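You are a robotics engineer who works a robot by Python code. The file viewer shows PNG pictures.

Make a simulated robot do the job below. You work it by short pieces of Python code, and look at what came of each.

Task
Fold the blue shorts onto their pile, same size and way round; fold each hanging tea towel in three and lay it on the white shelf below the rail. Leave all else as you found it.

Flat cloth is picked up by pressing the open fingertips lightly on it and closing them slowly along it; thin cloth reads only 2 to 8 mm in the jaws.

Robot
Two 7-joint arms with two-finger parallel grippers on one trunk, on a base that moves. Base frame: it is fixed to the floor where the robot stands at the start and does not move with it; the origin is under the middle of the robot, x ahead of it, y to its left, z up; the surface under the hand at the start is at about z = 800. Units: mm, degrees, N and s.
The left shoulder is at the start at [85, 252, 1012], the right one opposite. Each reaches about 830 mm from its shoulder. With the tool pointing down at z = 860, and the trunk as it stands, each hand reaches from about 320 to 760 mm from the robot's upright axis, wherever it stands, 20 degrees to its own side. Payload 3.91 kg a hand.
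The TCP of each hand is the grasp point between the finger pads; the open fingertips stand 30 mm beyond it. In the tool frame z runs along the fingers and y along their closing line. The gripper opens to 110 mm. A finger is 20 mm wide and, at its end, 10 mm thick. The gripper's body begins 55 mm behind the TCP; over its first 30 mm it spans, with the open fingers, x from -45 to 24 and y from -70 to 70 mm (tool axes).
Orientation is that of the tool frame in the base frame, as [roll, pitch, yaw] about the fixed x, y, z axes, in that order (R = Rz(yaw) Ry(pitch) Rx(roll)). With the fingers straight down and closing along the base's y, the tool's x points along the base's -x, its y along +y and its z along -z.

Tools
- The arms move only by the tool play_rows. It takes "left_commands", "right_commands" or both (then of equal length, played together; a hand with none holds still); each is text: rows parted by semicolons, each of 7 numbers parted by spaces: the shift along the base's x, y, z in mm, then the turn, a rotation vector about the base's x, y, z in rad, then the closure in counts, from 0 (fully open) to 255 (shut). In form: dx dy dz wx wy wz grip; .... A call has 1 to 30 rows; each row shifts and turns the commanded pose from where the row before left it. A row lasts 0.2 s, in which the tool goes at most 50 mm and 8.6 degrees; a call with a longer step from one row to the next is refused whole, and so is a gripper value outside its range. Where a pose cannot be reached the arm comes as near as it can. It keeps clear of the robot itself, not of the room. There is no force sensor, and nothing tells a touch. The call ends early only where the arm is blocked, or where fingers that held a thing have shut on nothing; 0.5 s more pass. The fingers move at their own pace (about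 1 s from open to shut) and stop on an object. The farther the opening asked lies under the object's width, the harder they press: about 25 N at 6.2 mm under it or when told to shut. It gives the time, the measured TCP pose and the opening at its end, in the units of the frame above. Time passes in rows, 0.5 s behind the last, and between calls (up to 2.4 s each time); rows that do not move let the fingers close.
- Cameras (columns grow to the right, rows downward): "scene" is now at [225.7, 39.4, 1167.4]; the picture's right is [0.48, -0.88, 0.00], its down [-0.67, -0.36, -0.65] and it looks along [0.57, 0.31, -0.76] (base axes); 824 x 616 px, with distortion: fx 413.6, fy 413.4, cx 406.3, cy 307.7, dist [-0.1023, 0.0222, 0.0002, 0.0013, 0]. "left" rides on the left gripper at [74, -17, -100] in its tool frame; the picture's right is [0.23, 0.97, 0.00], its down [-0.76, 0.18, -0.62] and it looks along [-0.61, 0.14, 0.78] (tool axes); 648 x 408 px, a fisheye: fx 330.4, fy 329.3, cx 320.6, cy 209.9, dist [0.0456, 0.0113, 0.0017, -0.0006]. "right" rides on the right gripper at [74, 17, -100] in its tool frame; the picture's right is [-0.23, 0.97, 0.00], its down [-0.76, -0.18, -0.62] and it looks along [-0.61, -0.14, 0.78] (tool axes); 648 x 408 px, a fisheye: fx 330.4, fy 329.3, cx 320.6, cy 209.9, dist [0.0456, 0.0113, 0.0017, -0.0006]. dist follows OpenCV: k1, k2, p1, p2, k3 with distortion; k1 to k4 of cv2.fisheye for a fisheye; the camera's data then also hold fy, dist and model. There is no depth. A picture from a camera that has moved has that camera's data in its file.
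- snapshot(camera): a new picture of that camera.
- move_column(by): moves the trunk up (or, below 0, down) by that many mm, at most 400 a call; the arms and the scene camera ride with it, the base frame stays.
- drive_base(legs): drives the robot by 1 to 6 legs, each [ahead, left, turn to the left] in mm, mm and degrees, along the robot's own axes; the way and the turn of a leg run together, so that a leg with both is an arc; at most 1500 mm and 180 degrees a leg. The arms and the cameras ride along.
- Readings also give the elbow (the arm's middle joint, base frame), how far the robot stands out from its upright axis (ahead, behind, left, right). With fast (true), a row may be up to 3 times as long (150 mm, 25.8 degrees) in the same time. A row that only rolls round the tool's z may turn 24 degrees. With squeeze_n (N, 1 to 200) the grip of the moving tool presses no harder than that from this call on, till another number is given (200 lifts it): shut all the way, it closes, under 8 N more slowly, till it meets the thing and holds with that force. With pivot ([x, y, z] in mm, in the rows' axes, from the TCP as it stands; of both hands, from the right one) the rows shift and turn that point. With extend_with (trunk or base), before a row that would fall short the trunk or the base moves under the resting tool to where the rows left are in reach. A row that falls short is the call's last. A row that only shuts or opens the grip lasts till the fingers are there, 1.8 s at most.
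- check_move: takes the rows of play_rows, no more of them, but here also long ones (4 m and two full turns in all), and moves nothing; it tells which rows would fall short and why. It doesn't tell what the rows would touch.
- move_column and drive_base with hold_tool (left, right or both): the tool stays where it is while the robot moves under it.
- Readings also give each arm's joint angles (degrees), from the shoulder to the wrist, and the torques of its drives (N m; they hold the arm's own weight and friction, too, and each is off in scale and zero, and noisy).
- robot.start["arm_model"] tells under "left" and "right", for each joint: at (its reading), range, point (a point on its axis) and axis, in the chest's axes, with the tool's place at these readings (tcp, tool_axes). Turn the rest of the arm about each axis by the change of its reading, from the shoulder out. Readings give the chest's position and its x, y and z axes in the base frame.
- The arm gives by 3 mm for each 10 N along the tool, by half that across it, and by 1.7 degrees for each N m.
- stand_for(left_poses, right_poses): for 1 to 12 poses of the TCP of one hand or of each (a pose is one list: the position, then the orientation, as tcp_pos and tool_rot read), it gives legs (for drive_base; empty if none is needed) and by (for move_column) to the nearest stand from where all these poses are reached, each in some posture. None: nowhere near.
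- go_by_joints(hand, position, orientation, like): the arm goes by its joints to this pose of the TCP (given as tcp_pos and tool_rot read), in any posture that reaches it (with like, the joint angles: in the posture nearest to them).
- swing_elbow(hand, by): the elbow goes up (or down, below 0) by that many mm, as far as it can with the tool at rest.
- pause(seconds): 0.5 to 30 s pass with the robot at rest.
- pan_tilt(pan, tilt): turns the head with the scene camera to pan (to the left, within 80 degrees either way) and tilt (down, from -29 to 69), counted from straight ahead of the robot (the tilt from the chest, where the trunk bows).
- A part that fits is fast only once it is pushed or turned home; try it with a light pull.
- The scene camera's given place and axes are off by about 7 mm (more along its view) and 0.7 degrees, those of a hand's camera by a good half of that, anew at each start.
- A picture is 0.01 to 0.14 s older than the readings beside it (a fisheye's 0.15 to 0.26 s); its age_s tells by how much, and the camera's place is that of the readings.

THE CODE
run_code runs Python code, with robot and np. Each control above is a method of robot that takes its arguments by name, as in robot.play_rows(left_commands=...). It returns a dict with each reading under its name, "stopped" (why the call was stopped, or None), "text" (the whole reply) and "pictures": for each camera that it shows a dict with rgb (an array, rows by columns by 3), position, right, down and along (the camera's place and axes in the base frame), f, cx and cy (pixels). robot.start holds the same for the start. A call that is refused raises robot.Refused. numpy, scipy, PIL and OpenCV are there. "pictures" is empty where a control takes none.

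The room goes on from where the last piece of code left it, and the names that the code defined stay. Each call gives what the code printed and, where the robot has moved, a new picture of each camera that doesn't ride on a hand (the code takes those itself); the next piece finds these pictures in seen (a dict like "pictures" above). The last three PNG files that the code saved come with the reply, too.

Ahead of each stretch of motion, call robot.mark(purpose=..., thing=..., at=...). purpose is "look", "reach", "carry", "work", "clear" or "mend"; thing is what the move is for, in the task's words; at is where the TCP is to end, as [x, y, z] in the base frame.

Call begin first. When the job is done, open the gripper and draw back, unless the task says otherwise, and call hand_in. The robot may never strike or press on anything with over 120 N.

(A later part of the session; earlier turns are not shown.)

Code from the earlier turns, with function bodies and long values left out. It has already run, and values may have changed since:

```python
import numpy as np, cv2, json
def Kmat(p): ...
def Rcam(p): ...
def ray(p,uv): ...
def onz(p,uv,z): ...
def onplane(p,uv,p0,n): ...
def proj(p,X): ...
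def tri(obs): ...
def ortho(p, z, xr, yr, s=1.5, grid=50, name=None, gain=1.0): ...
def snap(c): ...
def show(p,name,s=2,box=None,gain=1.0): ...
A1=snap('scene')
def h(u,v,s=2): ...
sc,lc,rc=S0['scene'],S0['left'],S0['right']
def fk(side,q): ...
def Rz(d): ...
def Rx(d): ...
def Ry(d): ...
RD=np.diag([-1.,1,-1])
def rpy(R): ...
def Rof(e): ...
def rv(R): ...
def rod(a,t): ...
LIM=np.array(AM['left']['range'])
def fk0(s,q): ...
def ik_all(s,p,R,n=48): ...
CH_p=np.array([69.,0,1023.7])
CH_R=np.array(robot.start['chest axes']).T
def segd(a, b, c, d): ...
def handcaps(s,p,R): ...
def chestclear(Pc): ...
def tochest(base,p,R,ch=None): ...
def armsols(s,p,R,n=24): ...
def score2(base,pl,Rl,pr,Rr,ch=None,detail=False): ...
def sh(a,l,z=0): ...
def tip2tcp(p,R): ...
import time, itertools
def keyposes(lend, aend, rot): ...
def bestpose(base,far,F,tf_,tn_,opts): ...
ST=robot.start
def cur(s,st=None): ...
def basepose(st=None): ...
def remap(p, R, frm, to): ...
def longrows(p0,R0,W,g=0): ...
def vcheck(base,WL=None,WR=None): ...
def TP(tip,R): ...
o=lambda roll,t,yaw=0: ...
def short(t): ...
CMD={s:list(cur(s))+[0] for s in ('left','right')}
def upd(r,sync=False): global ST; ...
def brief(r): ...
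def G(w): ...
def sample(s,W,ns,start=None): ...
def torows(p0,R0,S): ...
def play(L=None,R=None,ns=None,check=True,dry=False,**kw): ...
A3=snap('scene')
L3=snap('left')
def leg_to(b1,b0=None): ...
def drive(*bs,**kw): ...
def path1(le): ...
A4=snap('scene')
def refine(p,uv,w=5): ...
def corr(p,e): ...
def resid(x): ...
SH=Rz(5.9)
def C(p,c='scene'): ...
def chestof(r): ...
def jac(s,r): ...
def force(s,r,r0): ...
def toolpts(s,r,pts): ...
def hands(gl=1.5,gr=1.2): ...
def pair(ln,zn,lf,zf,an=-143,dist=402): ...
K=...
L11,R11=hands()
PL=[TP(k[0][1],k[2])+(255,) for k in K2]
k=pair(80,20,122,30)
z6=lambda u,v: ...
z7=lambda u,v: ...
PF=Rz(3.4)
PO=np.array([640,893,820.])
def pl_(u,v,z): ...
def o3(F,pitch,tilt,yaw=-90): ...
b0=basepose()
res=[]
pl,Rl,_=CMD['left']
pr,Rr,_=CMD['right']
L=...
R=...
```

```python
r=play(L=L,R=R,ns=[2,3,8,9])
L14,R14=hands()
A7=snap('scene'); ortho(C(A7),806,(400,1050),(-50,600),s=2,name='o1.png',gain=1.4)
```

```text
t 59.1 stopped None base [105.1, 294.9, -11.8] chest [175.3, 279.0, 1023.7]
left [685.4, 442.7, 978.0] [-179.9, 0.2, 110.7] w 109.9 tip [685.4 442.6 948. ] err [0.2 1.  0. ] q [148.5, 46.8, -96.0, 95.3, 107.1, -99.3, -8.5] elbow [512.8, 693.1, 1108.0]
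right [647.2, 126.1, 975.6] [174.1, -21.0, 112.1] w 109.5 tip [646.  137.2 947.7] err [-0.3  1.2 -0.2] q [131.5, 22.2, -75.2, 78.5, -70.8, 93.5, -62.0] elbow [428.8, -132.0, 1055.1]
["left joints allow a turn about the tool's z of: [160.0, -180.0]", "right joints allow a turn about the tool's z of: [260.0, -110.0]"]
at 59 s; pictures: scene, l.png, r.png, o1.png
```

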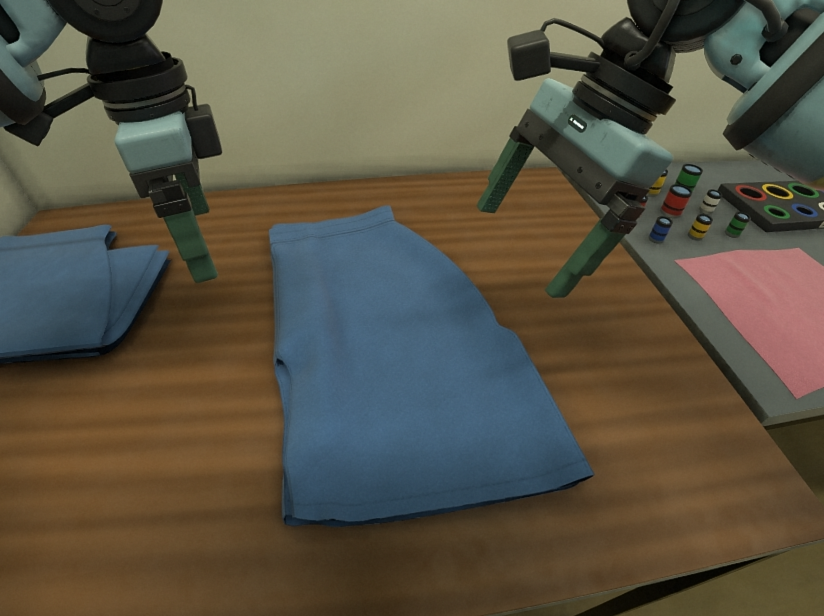

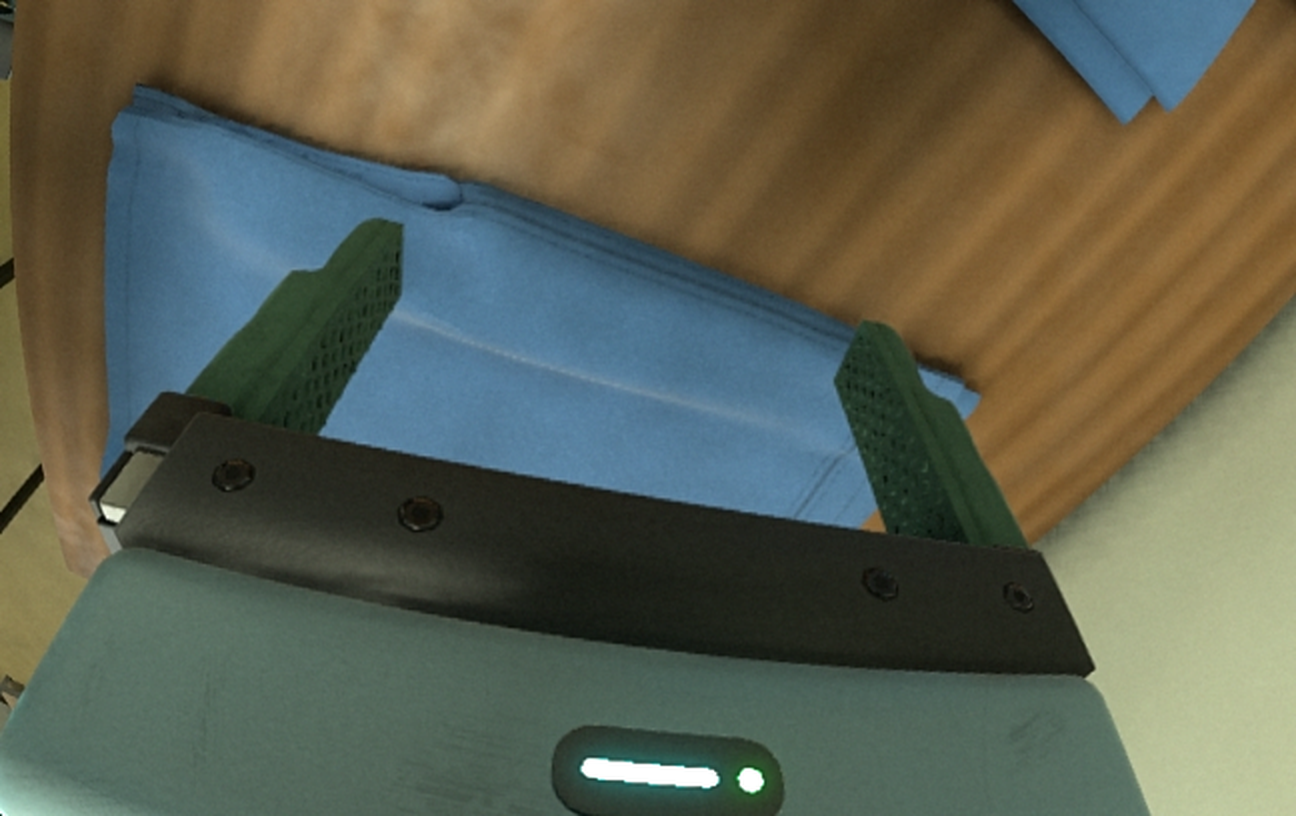

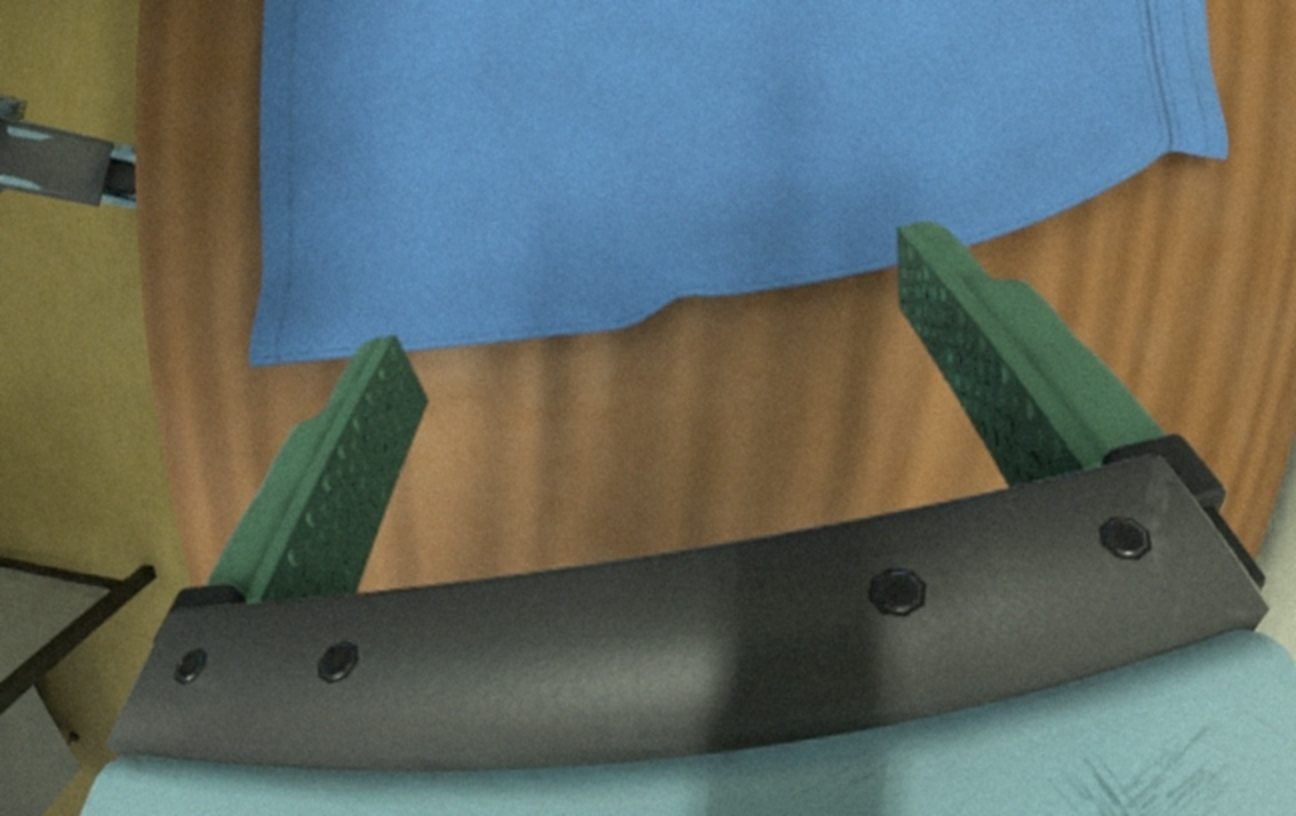

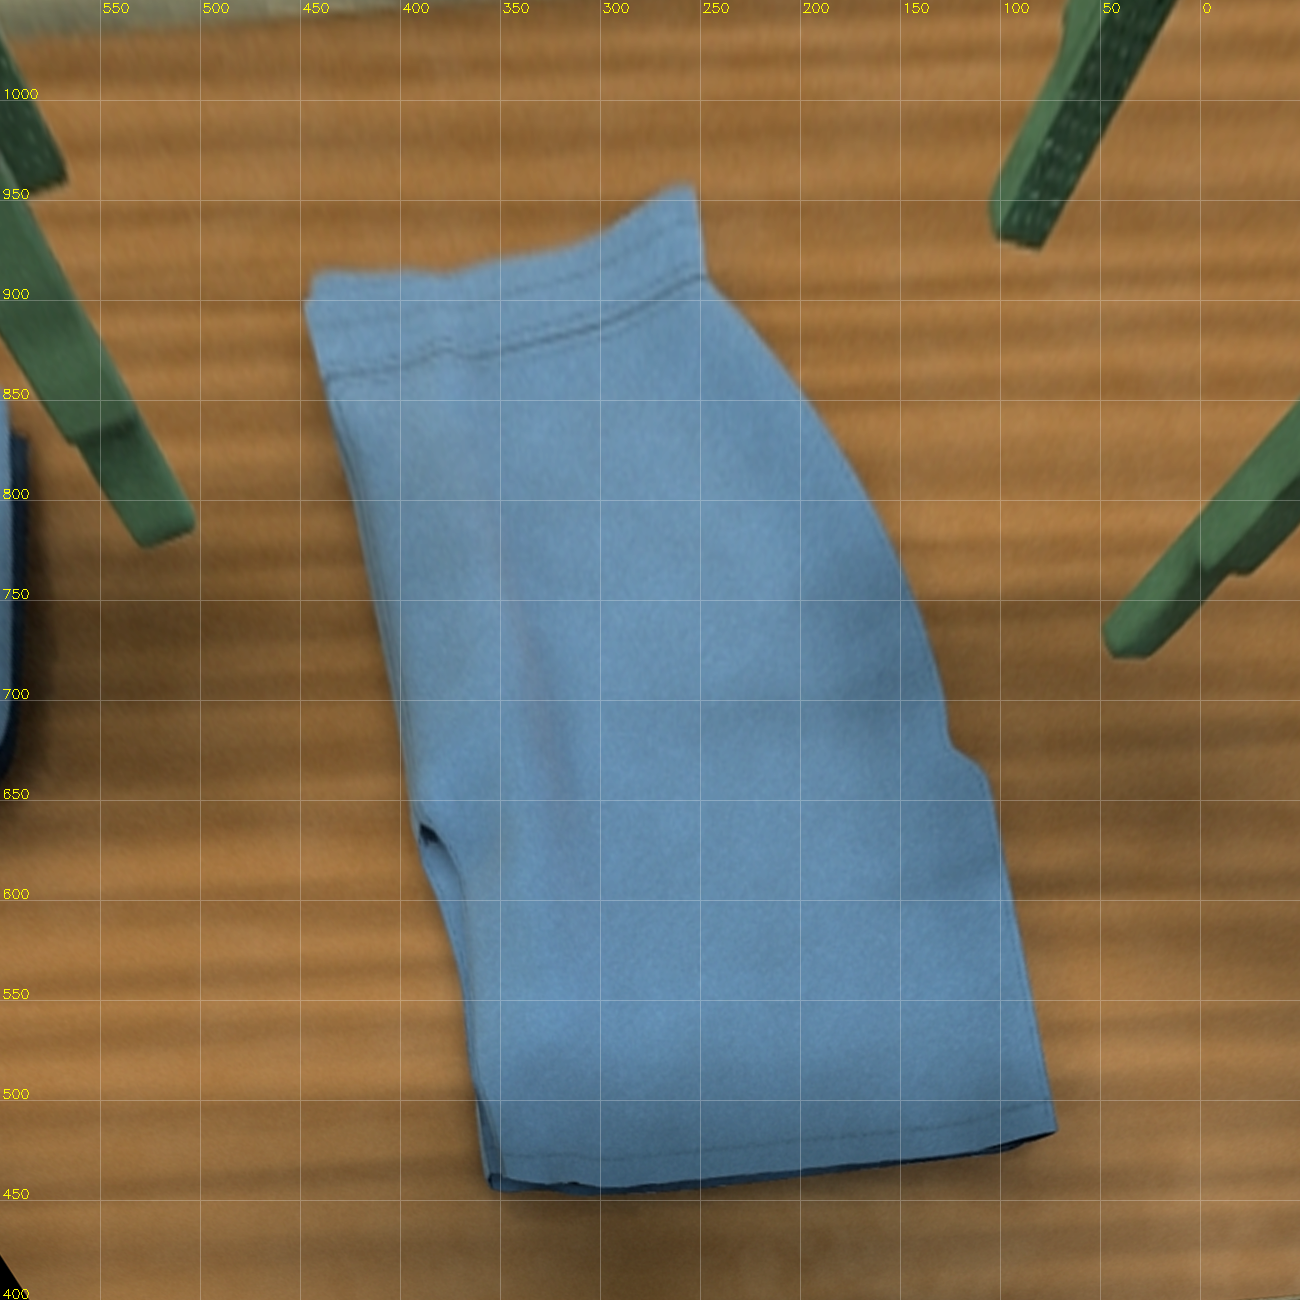

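```python
F3=Rz(9.5); O3=np.array([646.5,392,0.])
def f3(u,v,z): return O3+F3@np.array([u,v,0.])+[0,0,z]
tl,tr=14,32
RL3,RR3=o3(F3,0,tl),o3(F3,0,tr)
zl=803+10*np.sin(np.radians(tl)); zr=801+10*np.sin(np.radians(tr))
vl,vr=-56,-226
print(vcheck(None,[TP(f3(0,vl,zl+40),RL3),TP(f3(0,vl,zl-5),RL3)],[TP(f3(0,vr,zr+40),RR3),TP(f3(0,vr,zr-5),RR3)]))
robot.mark(purpose='reach',thing='cross-fold line of the blue shorts',at=[float(v) for v in TP(f3(0,vl,zl),RL3)[0]])
r=play(L=[TP(f3(5,vl+15,zl+70),o3(F3,0,tl-3,-87)),TP(f3(0,vl,zl+16),RL3)],R=[TP(f3(0,vr-8,zr+70),o3(F3,0,tr-2,-87)),TP(f3(0,vr,zr+16),RR3)],ns=[5,4])
H1=r
if r:
    L15,R15=hands()
    r=play(L=[TP(f3(0,vl,zl-5),RL3)],R=[TP(f3(0,vr,zr-5),RR3)],ns=[4])
    for s in ('left','right'): print(s,force(s,r,H1))
    L15,R15=hands()
```

```text
every row is in reach
t 61.4 stopped None base [105.1, 294.9, -11.8] chest [175.3, 279.0, 1023.9]
left [657.1, 330.2, 851.0] [179.8, -14.0, 99.7] w 109.9 tip [656.  337.4 821.9] err [0.2 0.6 0.5] q [138.0, 25.6, -103.7, 93.0, 100.3, -95.5, -3.4] elbow [567.1, 575.0, 1075.1]
right [686.4, 154.1, 847.4] [-179.9, -31.9, 99.4] w 109.5 tip [683.8 169.7 821.9] err [-0.   0.7 -0.3] q [118.3, 17.6, -78.5, 68.2, -71.4, 81.1, -62.4] elbow [442.9, -107.9, 980.1]
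["left joints allow a turn about the tool's z of: [170.0, -180.0]", "right joints allow a turn about the tool's z of: [270.0, -110.0]"]
t 62.5 stopped None base [105.1, 294.9, -11.8] chest [173.9, 279.3, 1024.2]
left [657.2, 329.9, 839.0] [179.9, -13.9, 99.7] w 109.5 tip [656.  337.  809.9] err [0.3 0.3 9.5] q [137.5, 25.2, -105.4, 92.7, 100.1, -93.5, -3.6] elbow [566.9, 573.0, 1071.9]
right [685.6, 154.2, 829.4] [179.9, -32.0, 99.5] w 109.2 tip [683.  169.9 804. ] err [-0.8  0.8  2.7] q [116.6, 17.6, -79.0, 68.0, -72.3, 79.7, -63.5] elbow [441.8, -108.0, 970.0]
["left joints allow a turn about the tool's z of: [170.0, -190.0]", "right joints allow a turn about the tool's z of: [270.0, -110.0]"]
left (array([-0.9,  4.3, 15.1]), array([-6.12, -2.54, -3.5 ,  0.27,  0.13,  1.09,  0.09]))
right (array([-1. , -2.2,  6.3]), array([-3.47, -0.99, -1.49, -0.47, -0.48,  0.34, -0.19]))
at 63 s; pictures: scene, l.png, r.png
```

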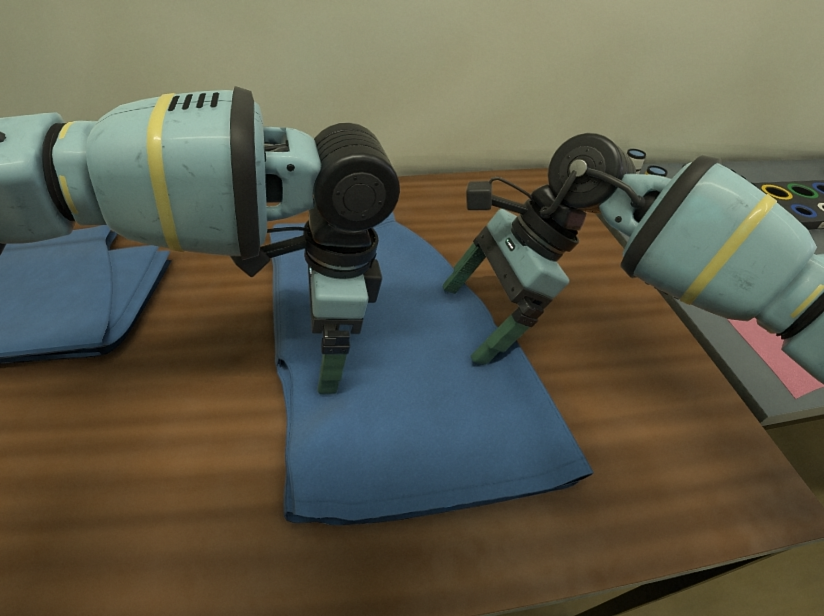

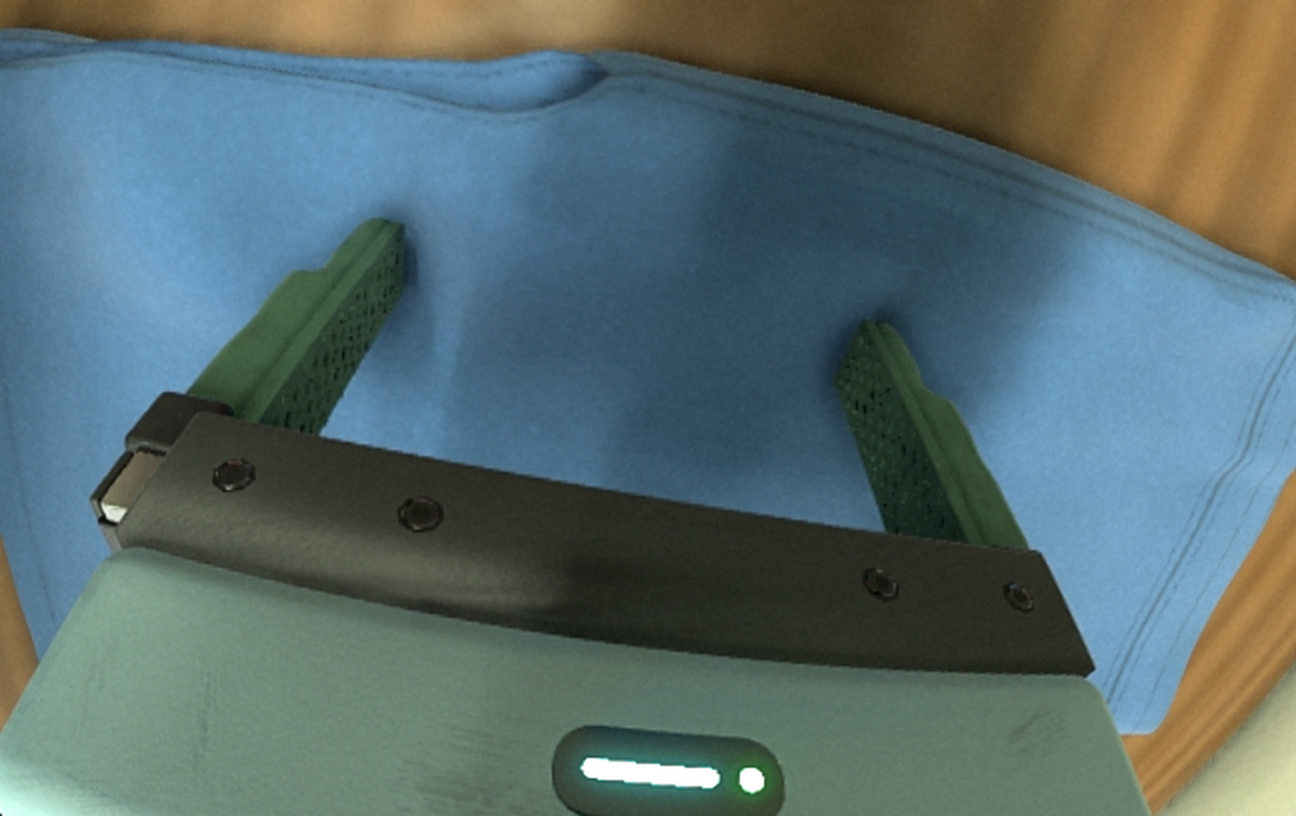

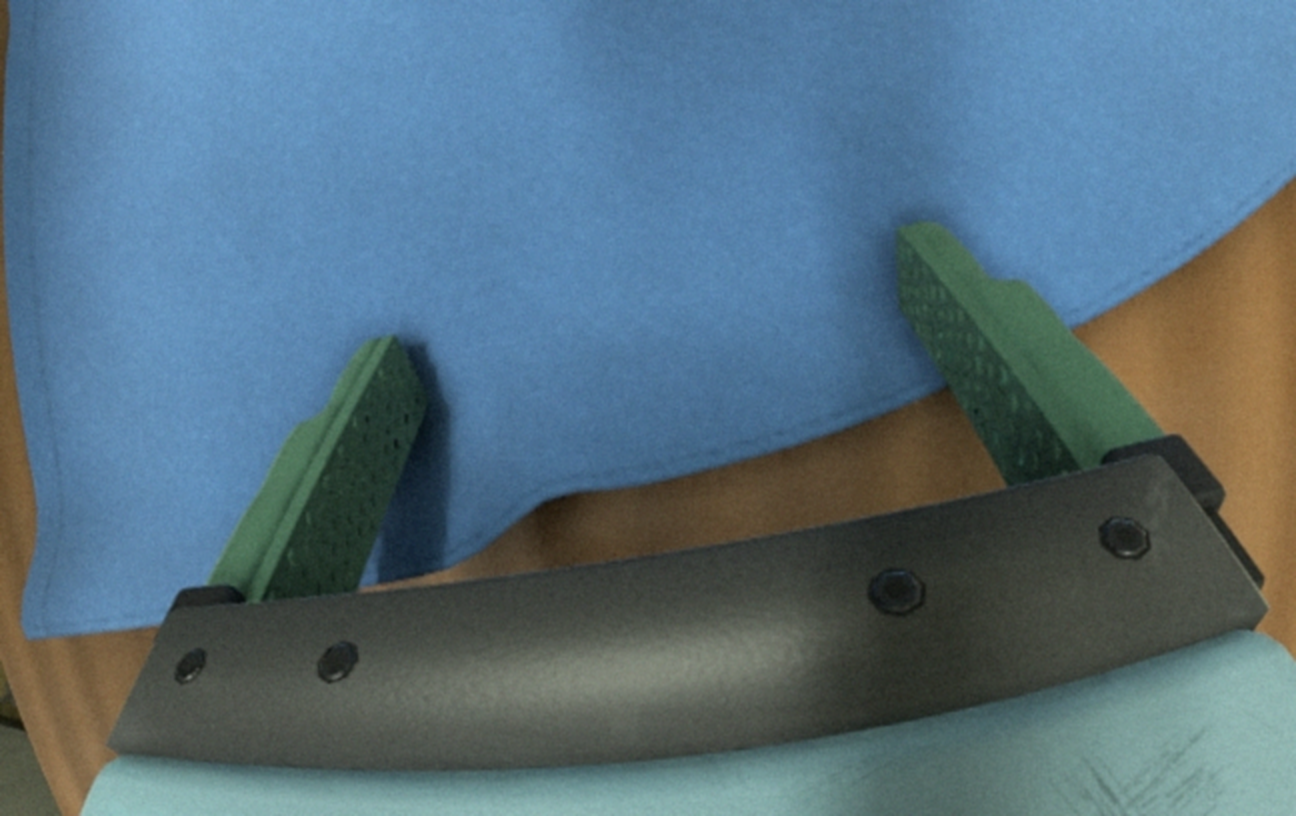

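```python
vr=-210
pl,Rl,_=CMD['left']
r=play(L=[(pl,Rl),(pl+[0,0,1],Rl),(pl+[0,0,1],Rl)],R=[TP(f3(0,-223,zr+9),RR3),TP(f3(0,vr-1,zr+8),RR3),TP(f3(0,vr,zr-8),RR3)],ns=[2,2,3])
for s in ('left','right'): print(s,force(s,r,H1))
robot.mark(purpose='work',thing='pinch the blue shorts at the cross fold',at=[float(v) for v in CMD['left'][0]])
r=play(L=[(CMD['left'][0],Rl,255)],R=[(CMD['right'][0],RR3,255)],ns=[8])
for s in ('left','right'): print(s,force(s,r,H1))
L16,R16=hands()
```

```text
t 64.2 stopped None base [105.1, 294.9, -11.8] chest [173.6, 279.2, 1024.1]
left [657.2, 329.8, 839.1] [179.9, -13.9, 99.7] w 109.5 tip [656.  336.9 810. ] err [0.3 0.2 8.6] q [137.5, 25.2, -105.4, 92.6, 100.1, -93.6, -3.6] elbow [568.1, 572.9, 1072.1]
right [683.0, 170.2, 829.2] [179.9, -32.1, 99.4] w 109.5 tip [680.4 185.9 803.8] err [-0.8  1.   5.5] q [116.5, 16.2, -79.0, 68.5, -72.8, 78.9, -61.7] elbow [444.9, -101.0, 968.9]
["left joints allow a turn about the tool's z of: [170.0, -190.0]", "right joints allow a turn about the tool's z of: [270.0, -110.0]"]
left (array([-0.3,  3.7, 14.6]), array([-6.11, -2.24, -3.42,  0.43,  0.33,  1.08,  0.07]))
right (array([-1.9, -2.6, 10. ]), array([-5.35, -0.87, -2.47, -0.86, -0.92,  0.38, -0.19]))
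t 69.7 stopped None base [105.1, 294.9, -11.8] chest [173.5, 279.0, 1024.0]
left [656.0, 328.5, 839.6] [-179.9, -13.8, 99.4] w 10.4 tip [654.8 335.6 810.5] err [-0.9 -1.1  9.1] q [137.3, 25.2, -104.9, 92.7, 100.1, -93.9, -3.7] elbow [568.1, 573.0, 1071.0]
right [682.6, 170.5, 829.2] [180.0, -32.2, 99.6] w 12.9 tip [679.9 186.3 803.8] err [-1.2  1.3  5.5] q [116.4, 16.1, -78.9, 68.4, -72.8, 79.1, -61.9] elbow [445.0, -100.2, 968.9]
["left joints allow a turn about the tool's z of: [170.0, -190.0]", "right joints allow a turn about the tool's z of: [270.0, -110.0]"]
left (array([-2.5, -0.8, 14.4]), array([-5.65, -0.1 , -4.63, -0.16, -0.53,  0.46,  0.04]))
right (array([-2.1, -2.5, 10.3]), array([-4.93, -0.91, -3.2 , -1.  , -0.95,  0.38,  0.01]))
at 70 s; pictures: scene, l.png, r.png
```

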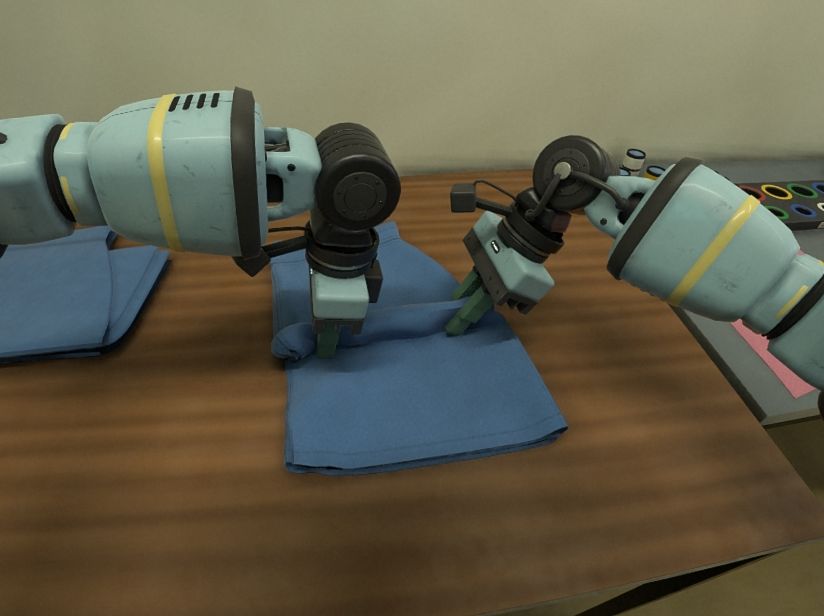

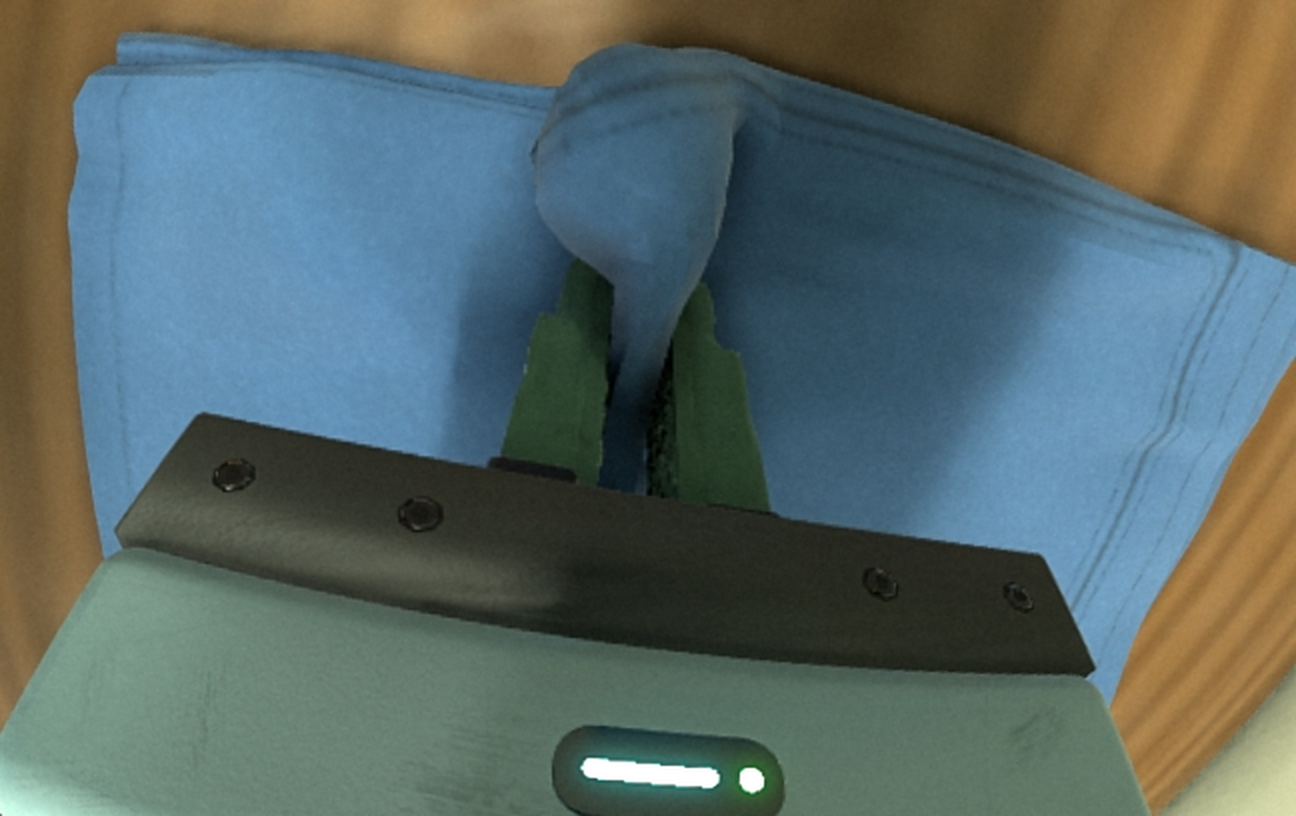

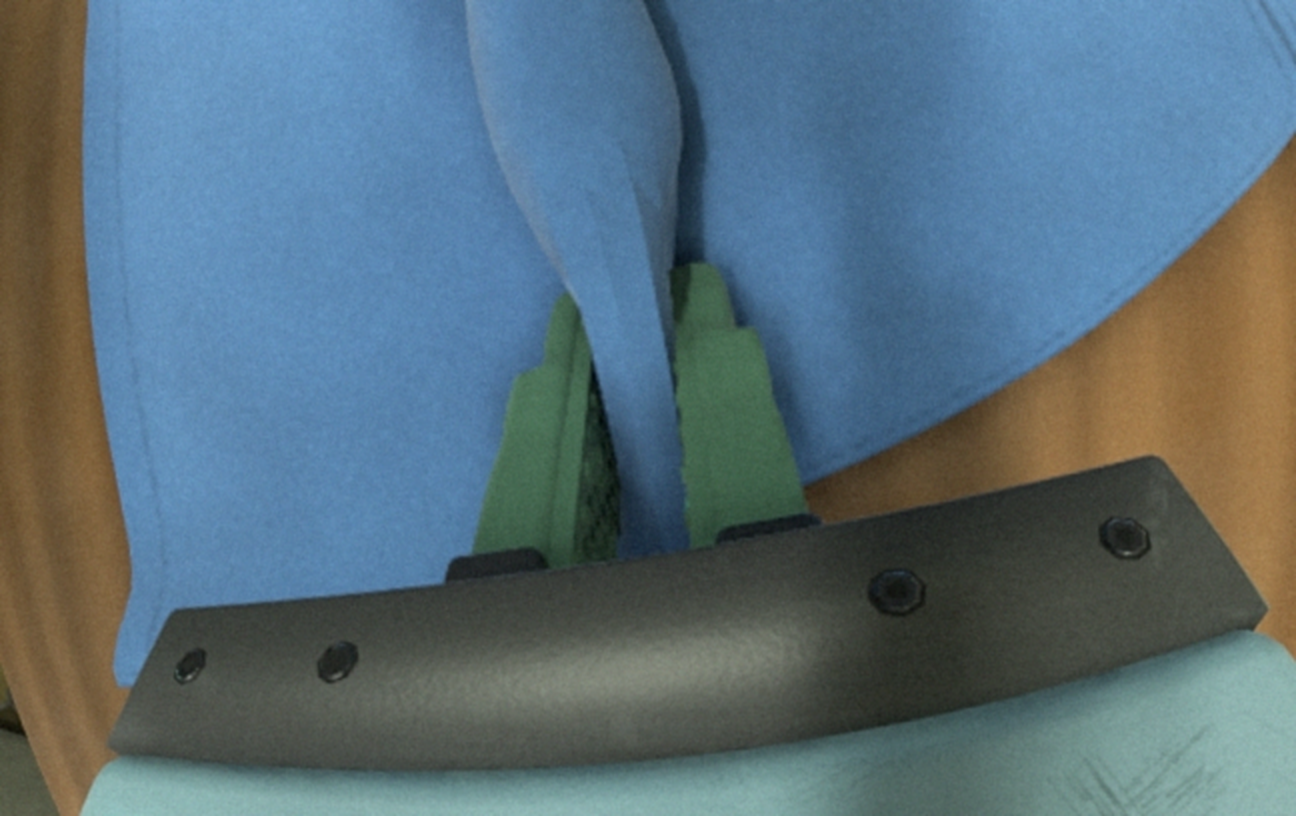

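```python
def simik(s,q,path,base,ch=None,sub=2):
    q=np.array(q,float); out=[]; cp,cR=ch or (CH_p,CH_R); B=Rz(base[2]); bo=np.array([base[0],base[1],0])
    for w in path:
        pt,Rt=tochest(base,w[0],w[1],ch)
        for it in range(sub+2):
            p,R,pts,ax=fk0(s,q); e=np.r_[(pt-p)/1000,0.25*rv(Rt@R.T)]
            J=np.vstack([np.cross(ax,p-pts).T/1000,0.25*ax.T])
            q+=np.degrees(J.T@np.linalg.solve(J@J.T+1e-5*np.eye(6),e))
        p,R,pts,ax=fk0(s,q); W=lambda v:B@(cR@v+cp)+bo
        out.append((q.copy(),W(pts[3]),W(pts[5]),np.linalg.norm(pt-p),W(pts[1])))
    return out
b0=basepose()
st=[*TP(K[3][0][1],K[3][2]),255]
o_=simik('left',[133.2,-10,-56.1,36.7,20.8,-83.6,52.8],sample('left',PL,[3,3,4,6],start=st),b0); print(o_[-1][0].round(1),o_[-1][1].round(),'real [94.5,28.7,-38.1,79.7,46.3,-75.2,54.8] [537,608,879]')
st=[*TP(k[1],o(-30,32)),255]
o_=simik('left',[129,45.3,-100.1,81.8,79,-42.7,69.6],sample('left',L,[2,3,8,9],start=st),b0); print(o_[-1][0].round(1),o_[-1][1].round(),'real [148.5,46.8,-96,95.3,107.1,-99.3,-8.5] [513,693,1108]')
st=[*TP(k[0],o(-18,0)),255]
o_=simik('right',[123.7,-14.1,-86.6,90.2,-92.4,111.8,-93.5],sample('right',R,[2,3,8,9],start=st),b0); print(o_[-1][0].round(1),o_[-1][1].round(),'real [131.5,22.2,-75.2,78.5,-70.8,93.5,-62] [429,-132,1055]')
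print(tri([(C(A3),[78,52]),(C(A1),h(803,345))]), tri([(C(A3),[3,41]),(C(A1),h(720,329))]))
```

```text
[ 93.6  27.  -35.7  78.8  44.6 -75.9  53.4] [535. 601. 874.] real [94.5,28.7,-38.1,79.7,46.3,-75.2,54.8] [537,608,879]
[149.4  46.  -97.5  94.6 107.6 -98.7  -8.5] [ 512.  691. 1113.] real [148.5,46.8,-96,95.3,107.1,-99.3,-8.5] [513,693,1108]
[122.4  18.5 -59.7  77.6 -82.1 103.4 -60.5] [ 438. -115. 1012.] real [131.5,22.2,-75.2,78.5,-70.8,93.5,-62] [429,-132,1055]
(array([ 283.65642305,  837.55676539, 1270.23037558]), [1.2, 1.2]) (array([ 206.91238496,  760.2682346 , 1276.36728769]), [0.4, 0.4])
at 70 s; pictures: none, as the robot has not moved
```

```python
WN=Rz(4.1)@np.array([0,1.,0]); WT=Rz(4.1)@np.array([1.,0,0])
def clear_pt(P,rad):
    wall=(np.array([277,905,0])-P)@WN
    t=(P-np.array([285,825,0]))@WT; n=(P-np.array([285,825,0]))@WN
    rail=np.sqrt(max(t,0)**2+min(n,0)**2+(P[2]-1265)**2)-10
    tow=np.sqrt(max(t+65,0)**2+min(n+15,0)**2+max(1065-P[2],P[2]-1280,0)**2)
    return dict(wall=wall-rad,rail=rail-rad,tow=tow-rad,table=P[2]-805-rad)
def clear_arm(o_):
    m={}
    for q,E,W,err,S in o_:
        for P,rad in [(E,68),((E+S)/2,60),((E+W)/2,65),(W,55)]:
            for k_,v in clear_pt(P,rad).items(): m[k_]=min(m.get(k_,999),round(v))
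    m['lim']=round(min(np.minimum(q-LIM[:,0],LIM[:,1]-q).min() for q,*_ in o_)); m['q4']=round(min(q[3] for q,*_ in o_)); m['err']=round(max(t[3] for t in o_))
    return m
def both(F,O,u,z,pitch,v0=-56):
    return TP(O+F@np.array([u,v0,0])+[0,0,z],o3(F,pitch,tl))+(255,),TP(O+F@np.array([u,v0-153,0])+[0,0,z-3],o3(F,pitch,tr))+(255,)
def pileplan(base,pe,utd=245,back=90):
    top=both(PF,PO,utd-back,262,72)
    lift=[both(F3,O3,25,900,22),tuple(remap(t[0],t[1],base,b0)+(255,) for t in top)]
    lay=[both(PF,PO,utd,240,78),both(PF,PO,utd-25,190,72),both(PF,PO,130,105,(72+pe)/2),both(PF,PO,52,32,pe)]
    return lift,top,lay
for base in [(170,300,22),(200,260,30),(200,280,22),(190,240,30),(210,230,28),(200,300,15)]:
  for pe in (30,50):
    lift,top,lay=pileplan(base,pe); out=[]
    for i,s in enumerate(['left','right']):
        a=simik(s,ST[s+'_joint angles'],sample(s,[t[i] for t in lift],[6,8]),b0,sub=0)
        b=simik(s,a[-1][0],sample(s,[t[i] for t in lay],[4,3,4,5],start=list(top[i])),base,sub=0)
        out.append((clear_arm(b),b[-1][1].round()))
    print(base,pe,'L',out[0],'R',{k_:out[1][0][k_] for k_ in('table','lim','q4','err')})
```

```text
(170, 300, 22) 30 L ({'wall': -18, 'rail': 74, 'tow': 12, 'table': 177, 'lim': 21, 'q4': 62, 'err': 0}, array([ 298.,  857., 1093.])) R {'table': 112, 'lim': 12, 'q4': 47, 'err': 0}
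(170, 300, 22) 50 L ({'wall': -47, 'rail': 74, 'tow': -30, 'table': 129, 'lim': 21, 'q4': 62, 'err': 0}, array([ 253.,  882., 1058.])) R {'table': 104, 'lim': 12, 'q4': 47, 'err': 0}
(200, 260, 30) 30 L ({'wall': 24, 'rail': 79, 'tow': 1, 'table': 177, 'lim': 24, 'q4': 51, 'err': 0}, array([ 290.,  814., 1089.])) R {'table': 113, 'lim': 9, 'q4': 58, 'err': 0}
(200, 260, 30) 50 L ({'wall': -5, 'rail': 79, 'tow': -45, 'table': 129, 'lim': 24, 'q4': 51, 'err': 0}, array([ 240.,  839., 1056.])) R {'table': 106, 'lim': 10, 'q4': 58, 'err': 0}
(200, 280, 22) 30 L ({'wall': -12, 'rail': 78, 'tow': 10, 'table': 177, 'lim': 19, 'q4': 69, 'err': 0}, array([ 296.,  851., 1092.])) R {'table': 114, 'lim': 12, 'q4': 48, 'err': 0}
(200, 280, 22) 50 L ({'wall': -36, 'rail': 78, 'tow': -34, 'table': 129, 'lim': 19, 'q4': 69, 'err': 0}, array([ 248.,  871., 1054.])) R {'table': 106, 'lim': 12, 'q4': 48, 'err': 0}
(190, 240, 30) 30 L ({'wall': 46, 'rail': 88, 'tow': -1, 'table': 177, 'lim': 25, 'q4': 40, 'err': 0}, array([ 287.,  792., 1082.])) R {'table': 114, 'lim': 11, 'q4': 46, 'err': 0}
(190, 240, 30) 50 L ({'wall': 16, 'rail': 88, 'tow': -49, 'table': 129, 'lim': 25, 'q4': 40, 'err': 0}, array([ 236.,  818., 1055.])) R {'table': 107, 'lim': 11, 'q4': 46, 'err': 0}
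(210, 230, 28) 30 L ({'wall': 42, 'rail': 86, 'tow': -1, 'table': 177, 'lim': 23, 'q4': 53, 'err': 0}, array([ 288.,  796., 1085.])) R {'table': 116, 'lim': 12, 'q4': 42, 'err': 0}
(210, 230, 28) 50 L ({'wall': 16, 'rail': 86, 'tow': -48, 'table': 129, 'lim': 23, 'q4': 53, 'err': 0}, array([ 236.,  817., 1052.])) R {'table': 108, 'lim': 12, 'q4': 42, 'err': 0}
(200, 300, 15) 30 L ({'wall': -42, 'rail': 87, 'tow': 20, 'table': 177, 'lim': 15, 'q4': 82, 'err': 0}, array([ 304.,  881., 1081.])) R {'table': 114, 'lim': 4, 'q4': 38, 'err': 0}
(200, 300, 15) 50 L ({'wall': -61, 'rail': 87, 'tow': -22, 'table': 129, 'lim': 15, 'q4': 82, 'err': 0}, array([ 256.,  896., 1044.])) R {'table': 106, 'lim': 4, 'q4': 38, 'err': 0}
at 70 s; pictures: none, as the robot has not moved
```

```python
def swing_sim(s,q,pose,base,dz,ch=None):
    pt,Rt=tochest(base,pose[0],pose[1],ch); cp,cR=ch or (CH_p,CH_R)
    q=np.array(q,float); z0=(cR@fk0(s,q)[2][3]+cp)[2]
    for i in range(400):
        p,R,pts,ax=fk0(s,q); z=(cR@pts[3]+cp)[2]
        if abs(z-z0-dz)<2: break
        J=np.vstack([np.cross(ax,p-pts).T/1000,0.25*ax.T]); n=np.linalg.svd(J)[2][-1]
        g=(cR@(np.cross(ax[:3],pts[3]-pts[:3]).T@n[:3]))[2]
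        e=np.r_[(pt-p)/1000,0.25*rv(Rt@R.T)]
        q+=0.7*n*np.sign(g*(z0+dz-z))+np.degrees(np.linalg.pinv(J)@e)
    return q
for base in [(190,240,30),(200,240,28),(180,250,30)]:
  for pe in (35,45):
   for dz in (-60,-90,-120):
    lift,top,lay=pileplan(base,pe); s='left'; i=0
    a=simik(s,ST[s+'_joint angles'],sample(s,[t[i] for t in lift],[6,8]),b0,sub=0)
    q=swing_sim(s,a[-1][0],top[i],base,dz)
    b=simik(s,q,sample(s,[t[i] for t in lay],[4,3,4,5],start=list(top[i])),base,sub=0)
    print(base,pe,dz,a[-1][1].round(),clear_arm(b),b[-1][1].round(),b[-1][0].round())
```

```text
(190, 240, 30) 35 -60 [ 542.  630. 1111.] {'wall': 28, 'rail': 142, 'tow': 4, 'table': 138, 'lim': 38, 'q4': 40, 'err': 0} [ 269.  808. 1011.] [124.  42. -86.  83.  65. -64. -66.]
(190, 240, 30) 35 -90 [ 542.  630. 1111.] {'wall': 32, 'rail': 173, 'tow': 35, 'table': 103, 'lim': 38, 'q4': 40, 'err': 0} [273. 805. 976.] [115.  41. -72.  83.  58. -71. -70.]
(190, 240, 30) 35 -120 [ 542.  630. 1111.] {'wall': 43, 'rail': 204, 'tow': 72, 'table': 66, 'lim': 36, 'q4': 40, 'err': 0} [281. 794. 939.] [107.  38. -58.  83.  51. -77. -75.]
(190, 240, 30) 45 -60 [ 542.  630. 1111.] {'wall': 16, 'rail': 142, 'tow': 5, 'table': 123, 'lim': 38, 'q4': 40, 'err': 0} [242. 818. 996.] [121.  47. -85.  90.  56. -55. -58.]
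(190, 240, 30) 45 -90 [ 542.  630. 1111.] {'wall': 21, 'rail': 173, 'tow': 40, 'table': 86, 'lim': 38, 'q4': 40, 'err': 0} [244. 813. 959.] [111.  45. -70.  90.  52. -61. -63.]
(190, 240, 30) 45 -120 [ 542.  630. 1111.] {'wall': 33, 'rail': 204, 'tow': 77, 'table': 47, 'lim': 36, 'q4': 40, 'err': 0} [251. 802. 920.] [101.  42. -55.  90.  46. -68. -70.]
(200, 240, 28) 35 -60 [ 529.  660. 1112.] {'wall': 19, 'rail': 140, 'tow': 3, 'table': 141, 'lim': 38, 'q4': 51, 'err': 0} [ 270.  817. 1014.] [125.  47. -88.  88.  65. -64. -64.]
(200, 240, 28) 35 -90 [ 529.  660. 1112.] {'wall': 22, 'rail': 170, 'tow': 31, 'table': 108, 'lim': 45, 'q4': 51, 'err': 0} [273. 815. 981.] [116.  46. -74.  88.  59. -70. -68.]
(200, 240, 28) 35 -120 [ 529.  660. 1112.] {'wall': 30, 'rail': 202, 'tow': 64, 'table': 73, 'lim': 39, 'q4': 51, 'err': 0} [280. 807. 946.] [107.  44. -60.  88.  53. -76. -72.]
(200, 240, 28) 45 -60 [ 529.  660. 1112.] {'wall': 9, 'rail': 140, 'tow': 2, 'table': 126, 'lim': 38, 'q4': 51, 'err': 0} [243. 825. 999.] [121.  52. -86.  95.  55. -55. -56.]
(200, 240, 28) 45 -90 [ 529.  660. 1112.] {'wall': 12, 'rail': 170, 'tow': 34, 'table': 93, 'lim': 45, 'q4': 51, 'err': 0} [245. 822. 966.] [111.  51. -72.  95.  52. -61. -61.]
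(200, 240, 28) 45 -120 [ 529.  660. 1112.] {'wall': 22, 'rail': 202, 'tow': 70, 'table': 57, 'lim': 43, 'q4': 51, 'err': 0} [250. 813. 930.] [101.  48. -58.  95.  48. -67. -66.]
(180, 250, 30) 35 -60 [ 545.  619. 1112.] {'wall': 23, 'rail': 141, 'tow': 5, 'table': 138, 'lim': 35, 'q4': 37, 'err': 0} [ 270.  814. 1011.] [124.  40. -86.  82.  64. -65. -65.]
(180, 250, 30) 35 -90 [ 545.  619. 1112.] {'wall': 27, 'rail': 171, 'tow': 36, 'table': 102, 'lim': 35, 'q4': 37, 'err': 0} [274. 810. 975.] [115.  39. -72.  82.  57. -71. -69.]
(180, 250, 30) 35 -120 [ 545.  619. 1112.] {'wall': 39, 'rail': 203, 'tow': 73, 'table': 65, 'lim': 33, 'q4': 37, 'err': 0} [281. 798. 938.] [107.  35. -57.  82.  50. -78. -74.]
(180, 250, 30) 45 -60 [ 545.  619. 1112.] {'wall': 10, 'rail': 141, 'tow': 6, 'table': 122, 'lim': 35, 'q4': 37, 'err': 0} [243. 824. 995.] [121.  45. -85.  89.  55. -56. -57.]
(180, 250, 30) 45 -90 [ 545.  619. 1112.] {'wall': 15, 'rail': 171, 'tow': 42, 'table': 85, 'lim': 35, 'q4': 37, 'err': 0} [245. 819. 958.] [111.  43. -70.  89.  50. -62. -62.]
(180, 250, 30) 45 -120 [ 545.  619. 1112.] {'wall': 28, 'rail': 203, 'tow': 75, 'table': 45, 'lim': 33, 'q4': 37, 'err': 0} [252. 807. 918.] [101.  40. -55.  89.  45. -69. -69.]
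at 70 s; pictures: none, as the robot has not moved
```

```python
n=Rz(b0[2])@np.array([0,1.,0]); bo=np.array([b0[0],b0[1],0])
X=onplane(C(R14,'right'),[h(0,155),h(55,163),h(110,172),h(135,178),h(10,105)],bo,n); print(((X-bo)@Rz(b0[2])).round())
show(R14,'z1.png',s=8,box=(0,20,120,140),gain=1.3)
B2=(190,240,30)
lift,top,lay=pileplan(B2,38)
print([ (t[0]+30*t[1][:,2]).round() for t in lift[1]])
robot.mark(purpose='carry',thing='blue shorts to their pile',at=[float(v) for v in lay[-1][0][0]])
r=play(L=[t[0] for t in lift],R=[t[1] for t in lift],ns=[7,11])
if r:
    A8=snap('scene'); show(A8,'s.png',gain=1.3); R17=snap('right'); show(R17,'r.png')
```

```text
[[ 732.    0. 1235.]
 [ 721.   -0. 1247.]
 [ 708.    0. 1258.]
 [ 699.   -0. 1260.]
 [ 958.    0. 1419.]]
[array([ 962.,  342., 1082.]), array([ 867.,  222., 1079.])]
left max step [40.   8.6]
right max step [27.6  8.6]
t 73.9 stopped None base [105.1, 294.9, -11.8] chest [175.4, 279.0, 1023.5]
left [936.8, 353.5, 1090.9] [107.5, -4.2, 65.2] w 8.5 tip [ 963.1  342.1 1081.9] err [ 0.5  0.4 -0.1] q [144.1, 35.5, -98.5, 72.0, 59.7, -34.6, -48.0] elbow [544.9, 632.0, 1102.1]
right [839.0, 225.1, 1085.7] [105.3, -9.5, 82.4] w 11.1 tip [ 867.9  222.6 1077.9] err [ 0.4  0.8 -1.2] q [138.9, -2.0, -88.2, 65.2, -147.7, 64.7, -5.4] elbow [462.9, 4.1, 1092.0]
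["left joints allow a turn about the tool's z of: [160.0, -290.0]", "right joints allow a turn about the tool's z of: [190.0, -190.0]"]
at 75 s; pictures: scene, z1.png, s.png, r.png
```

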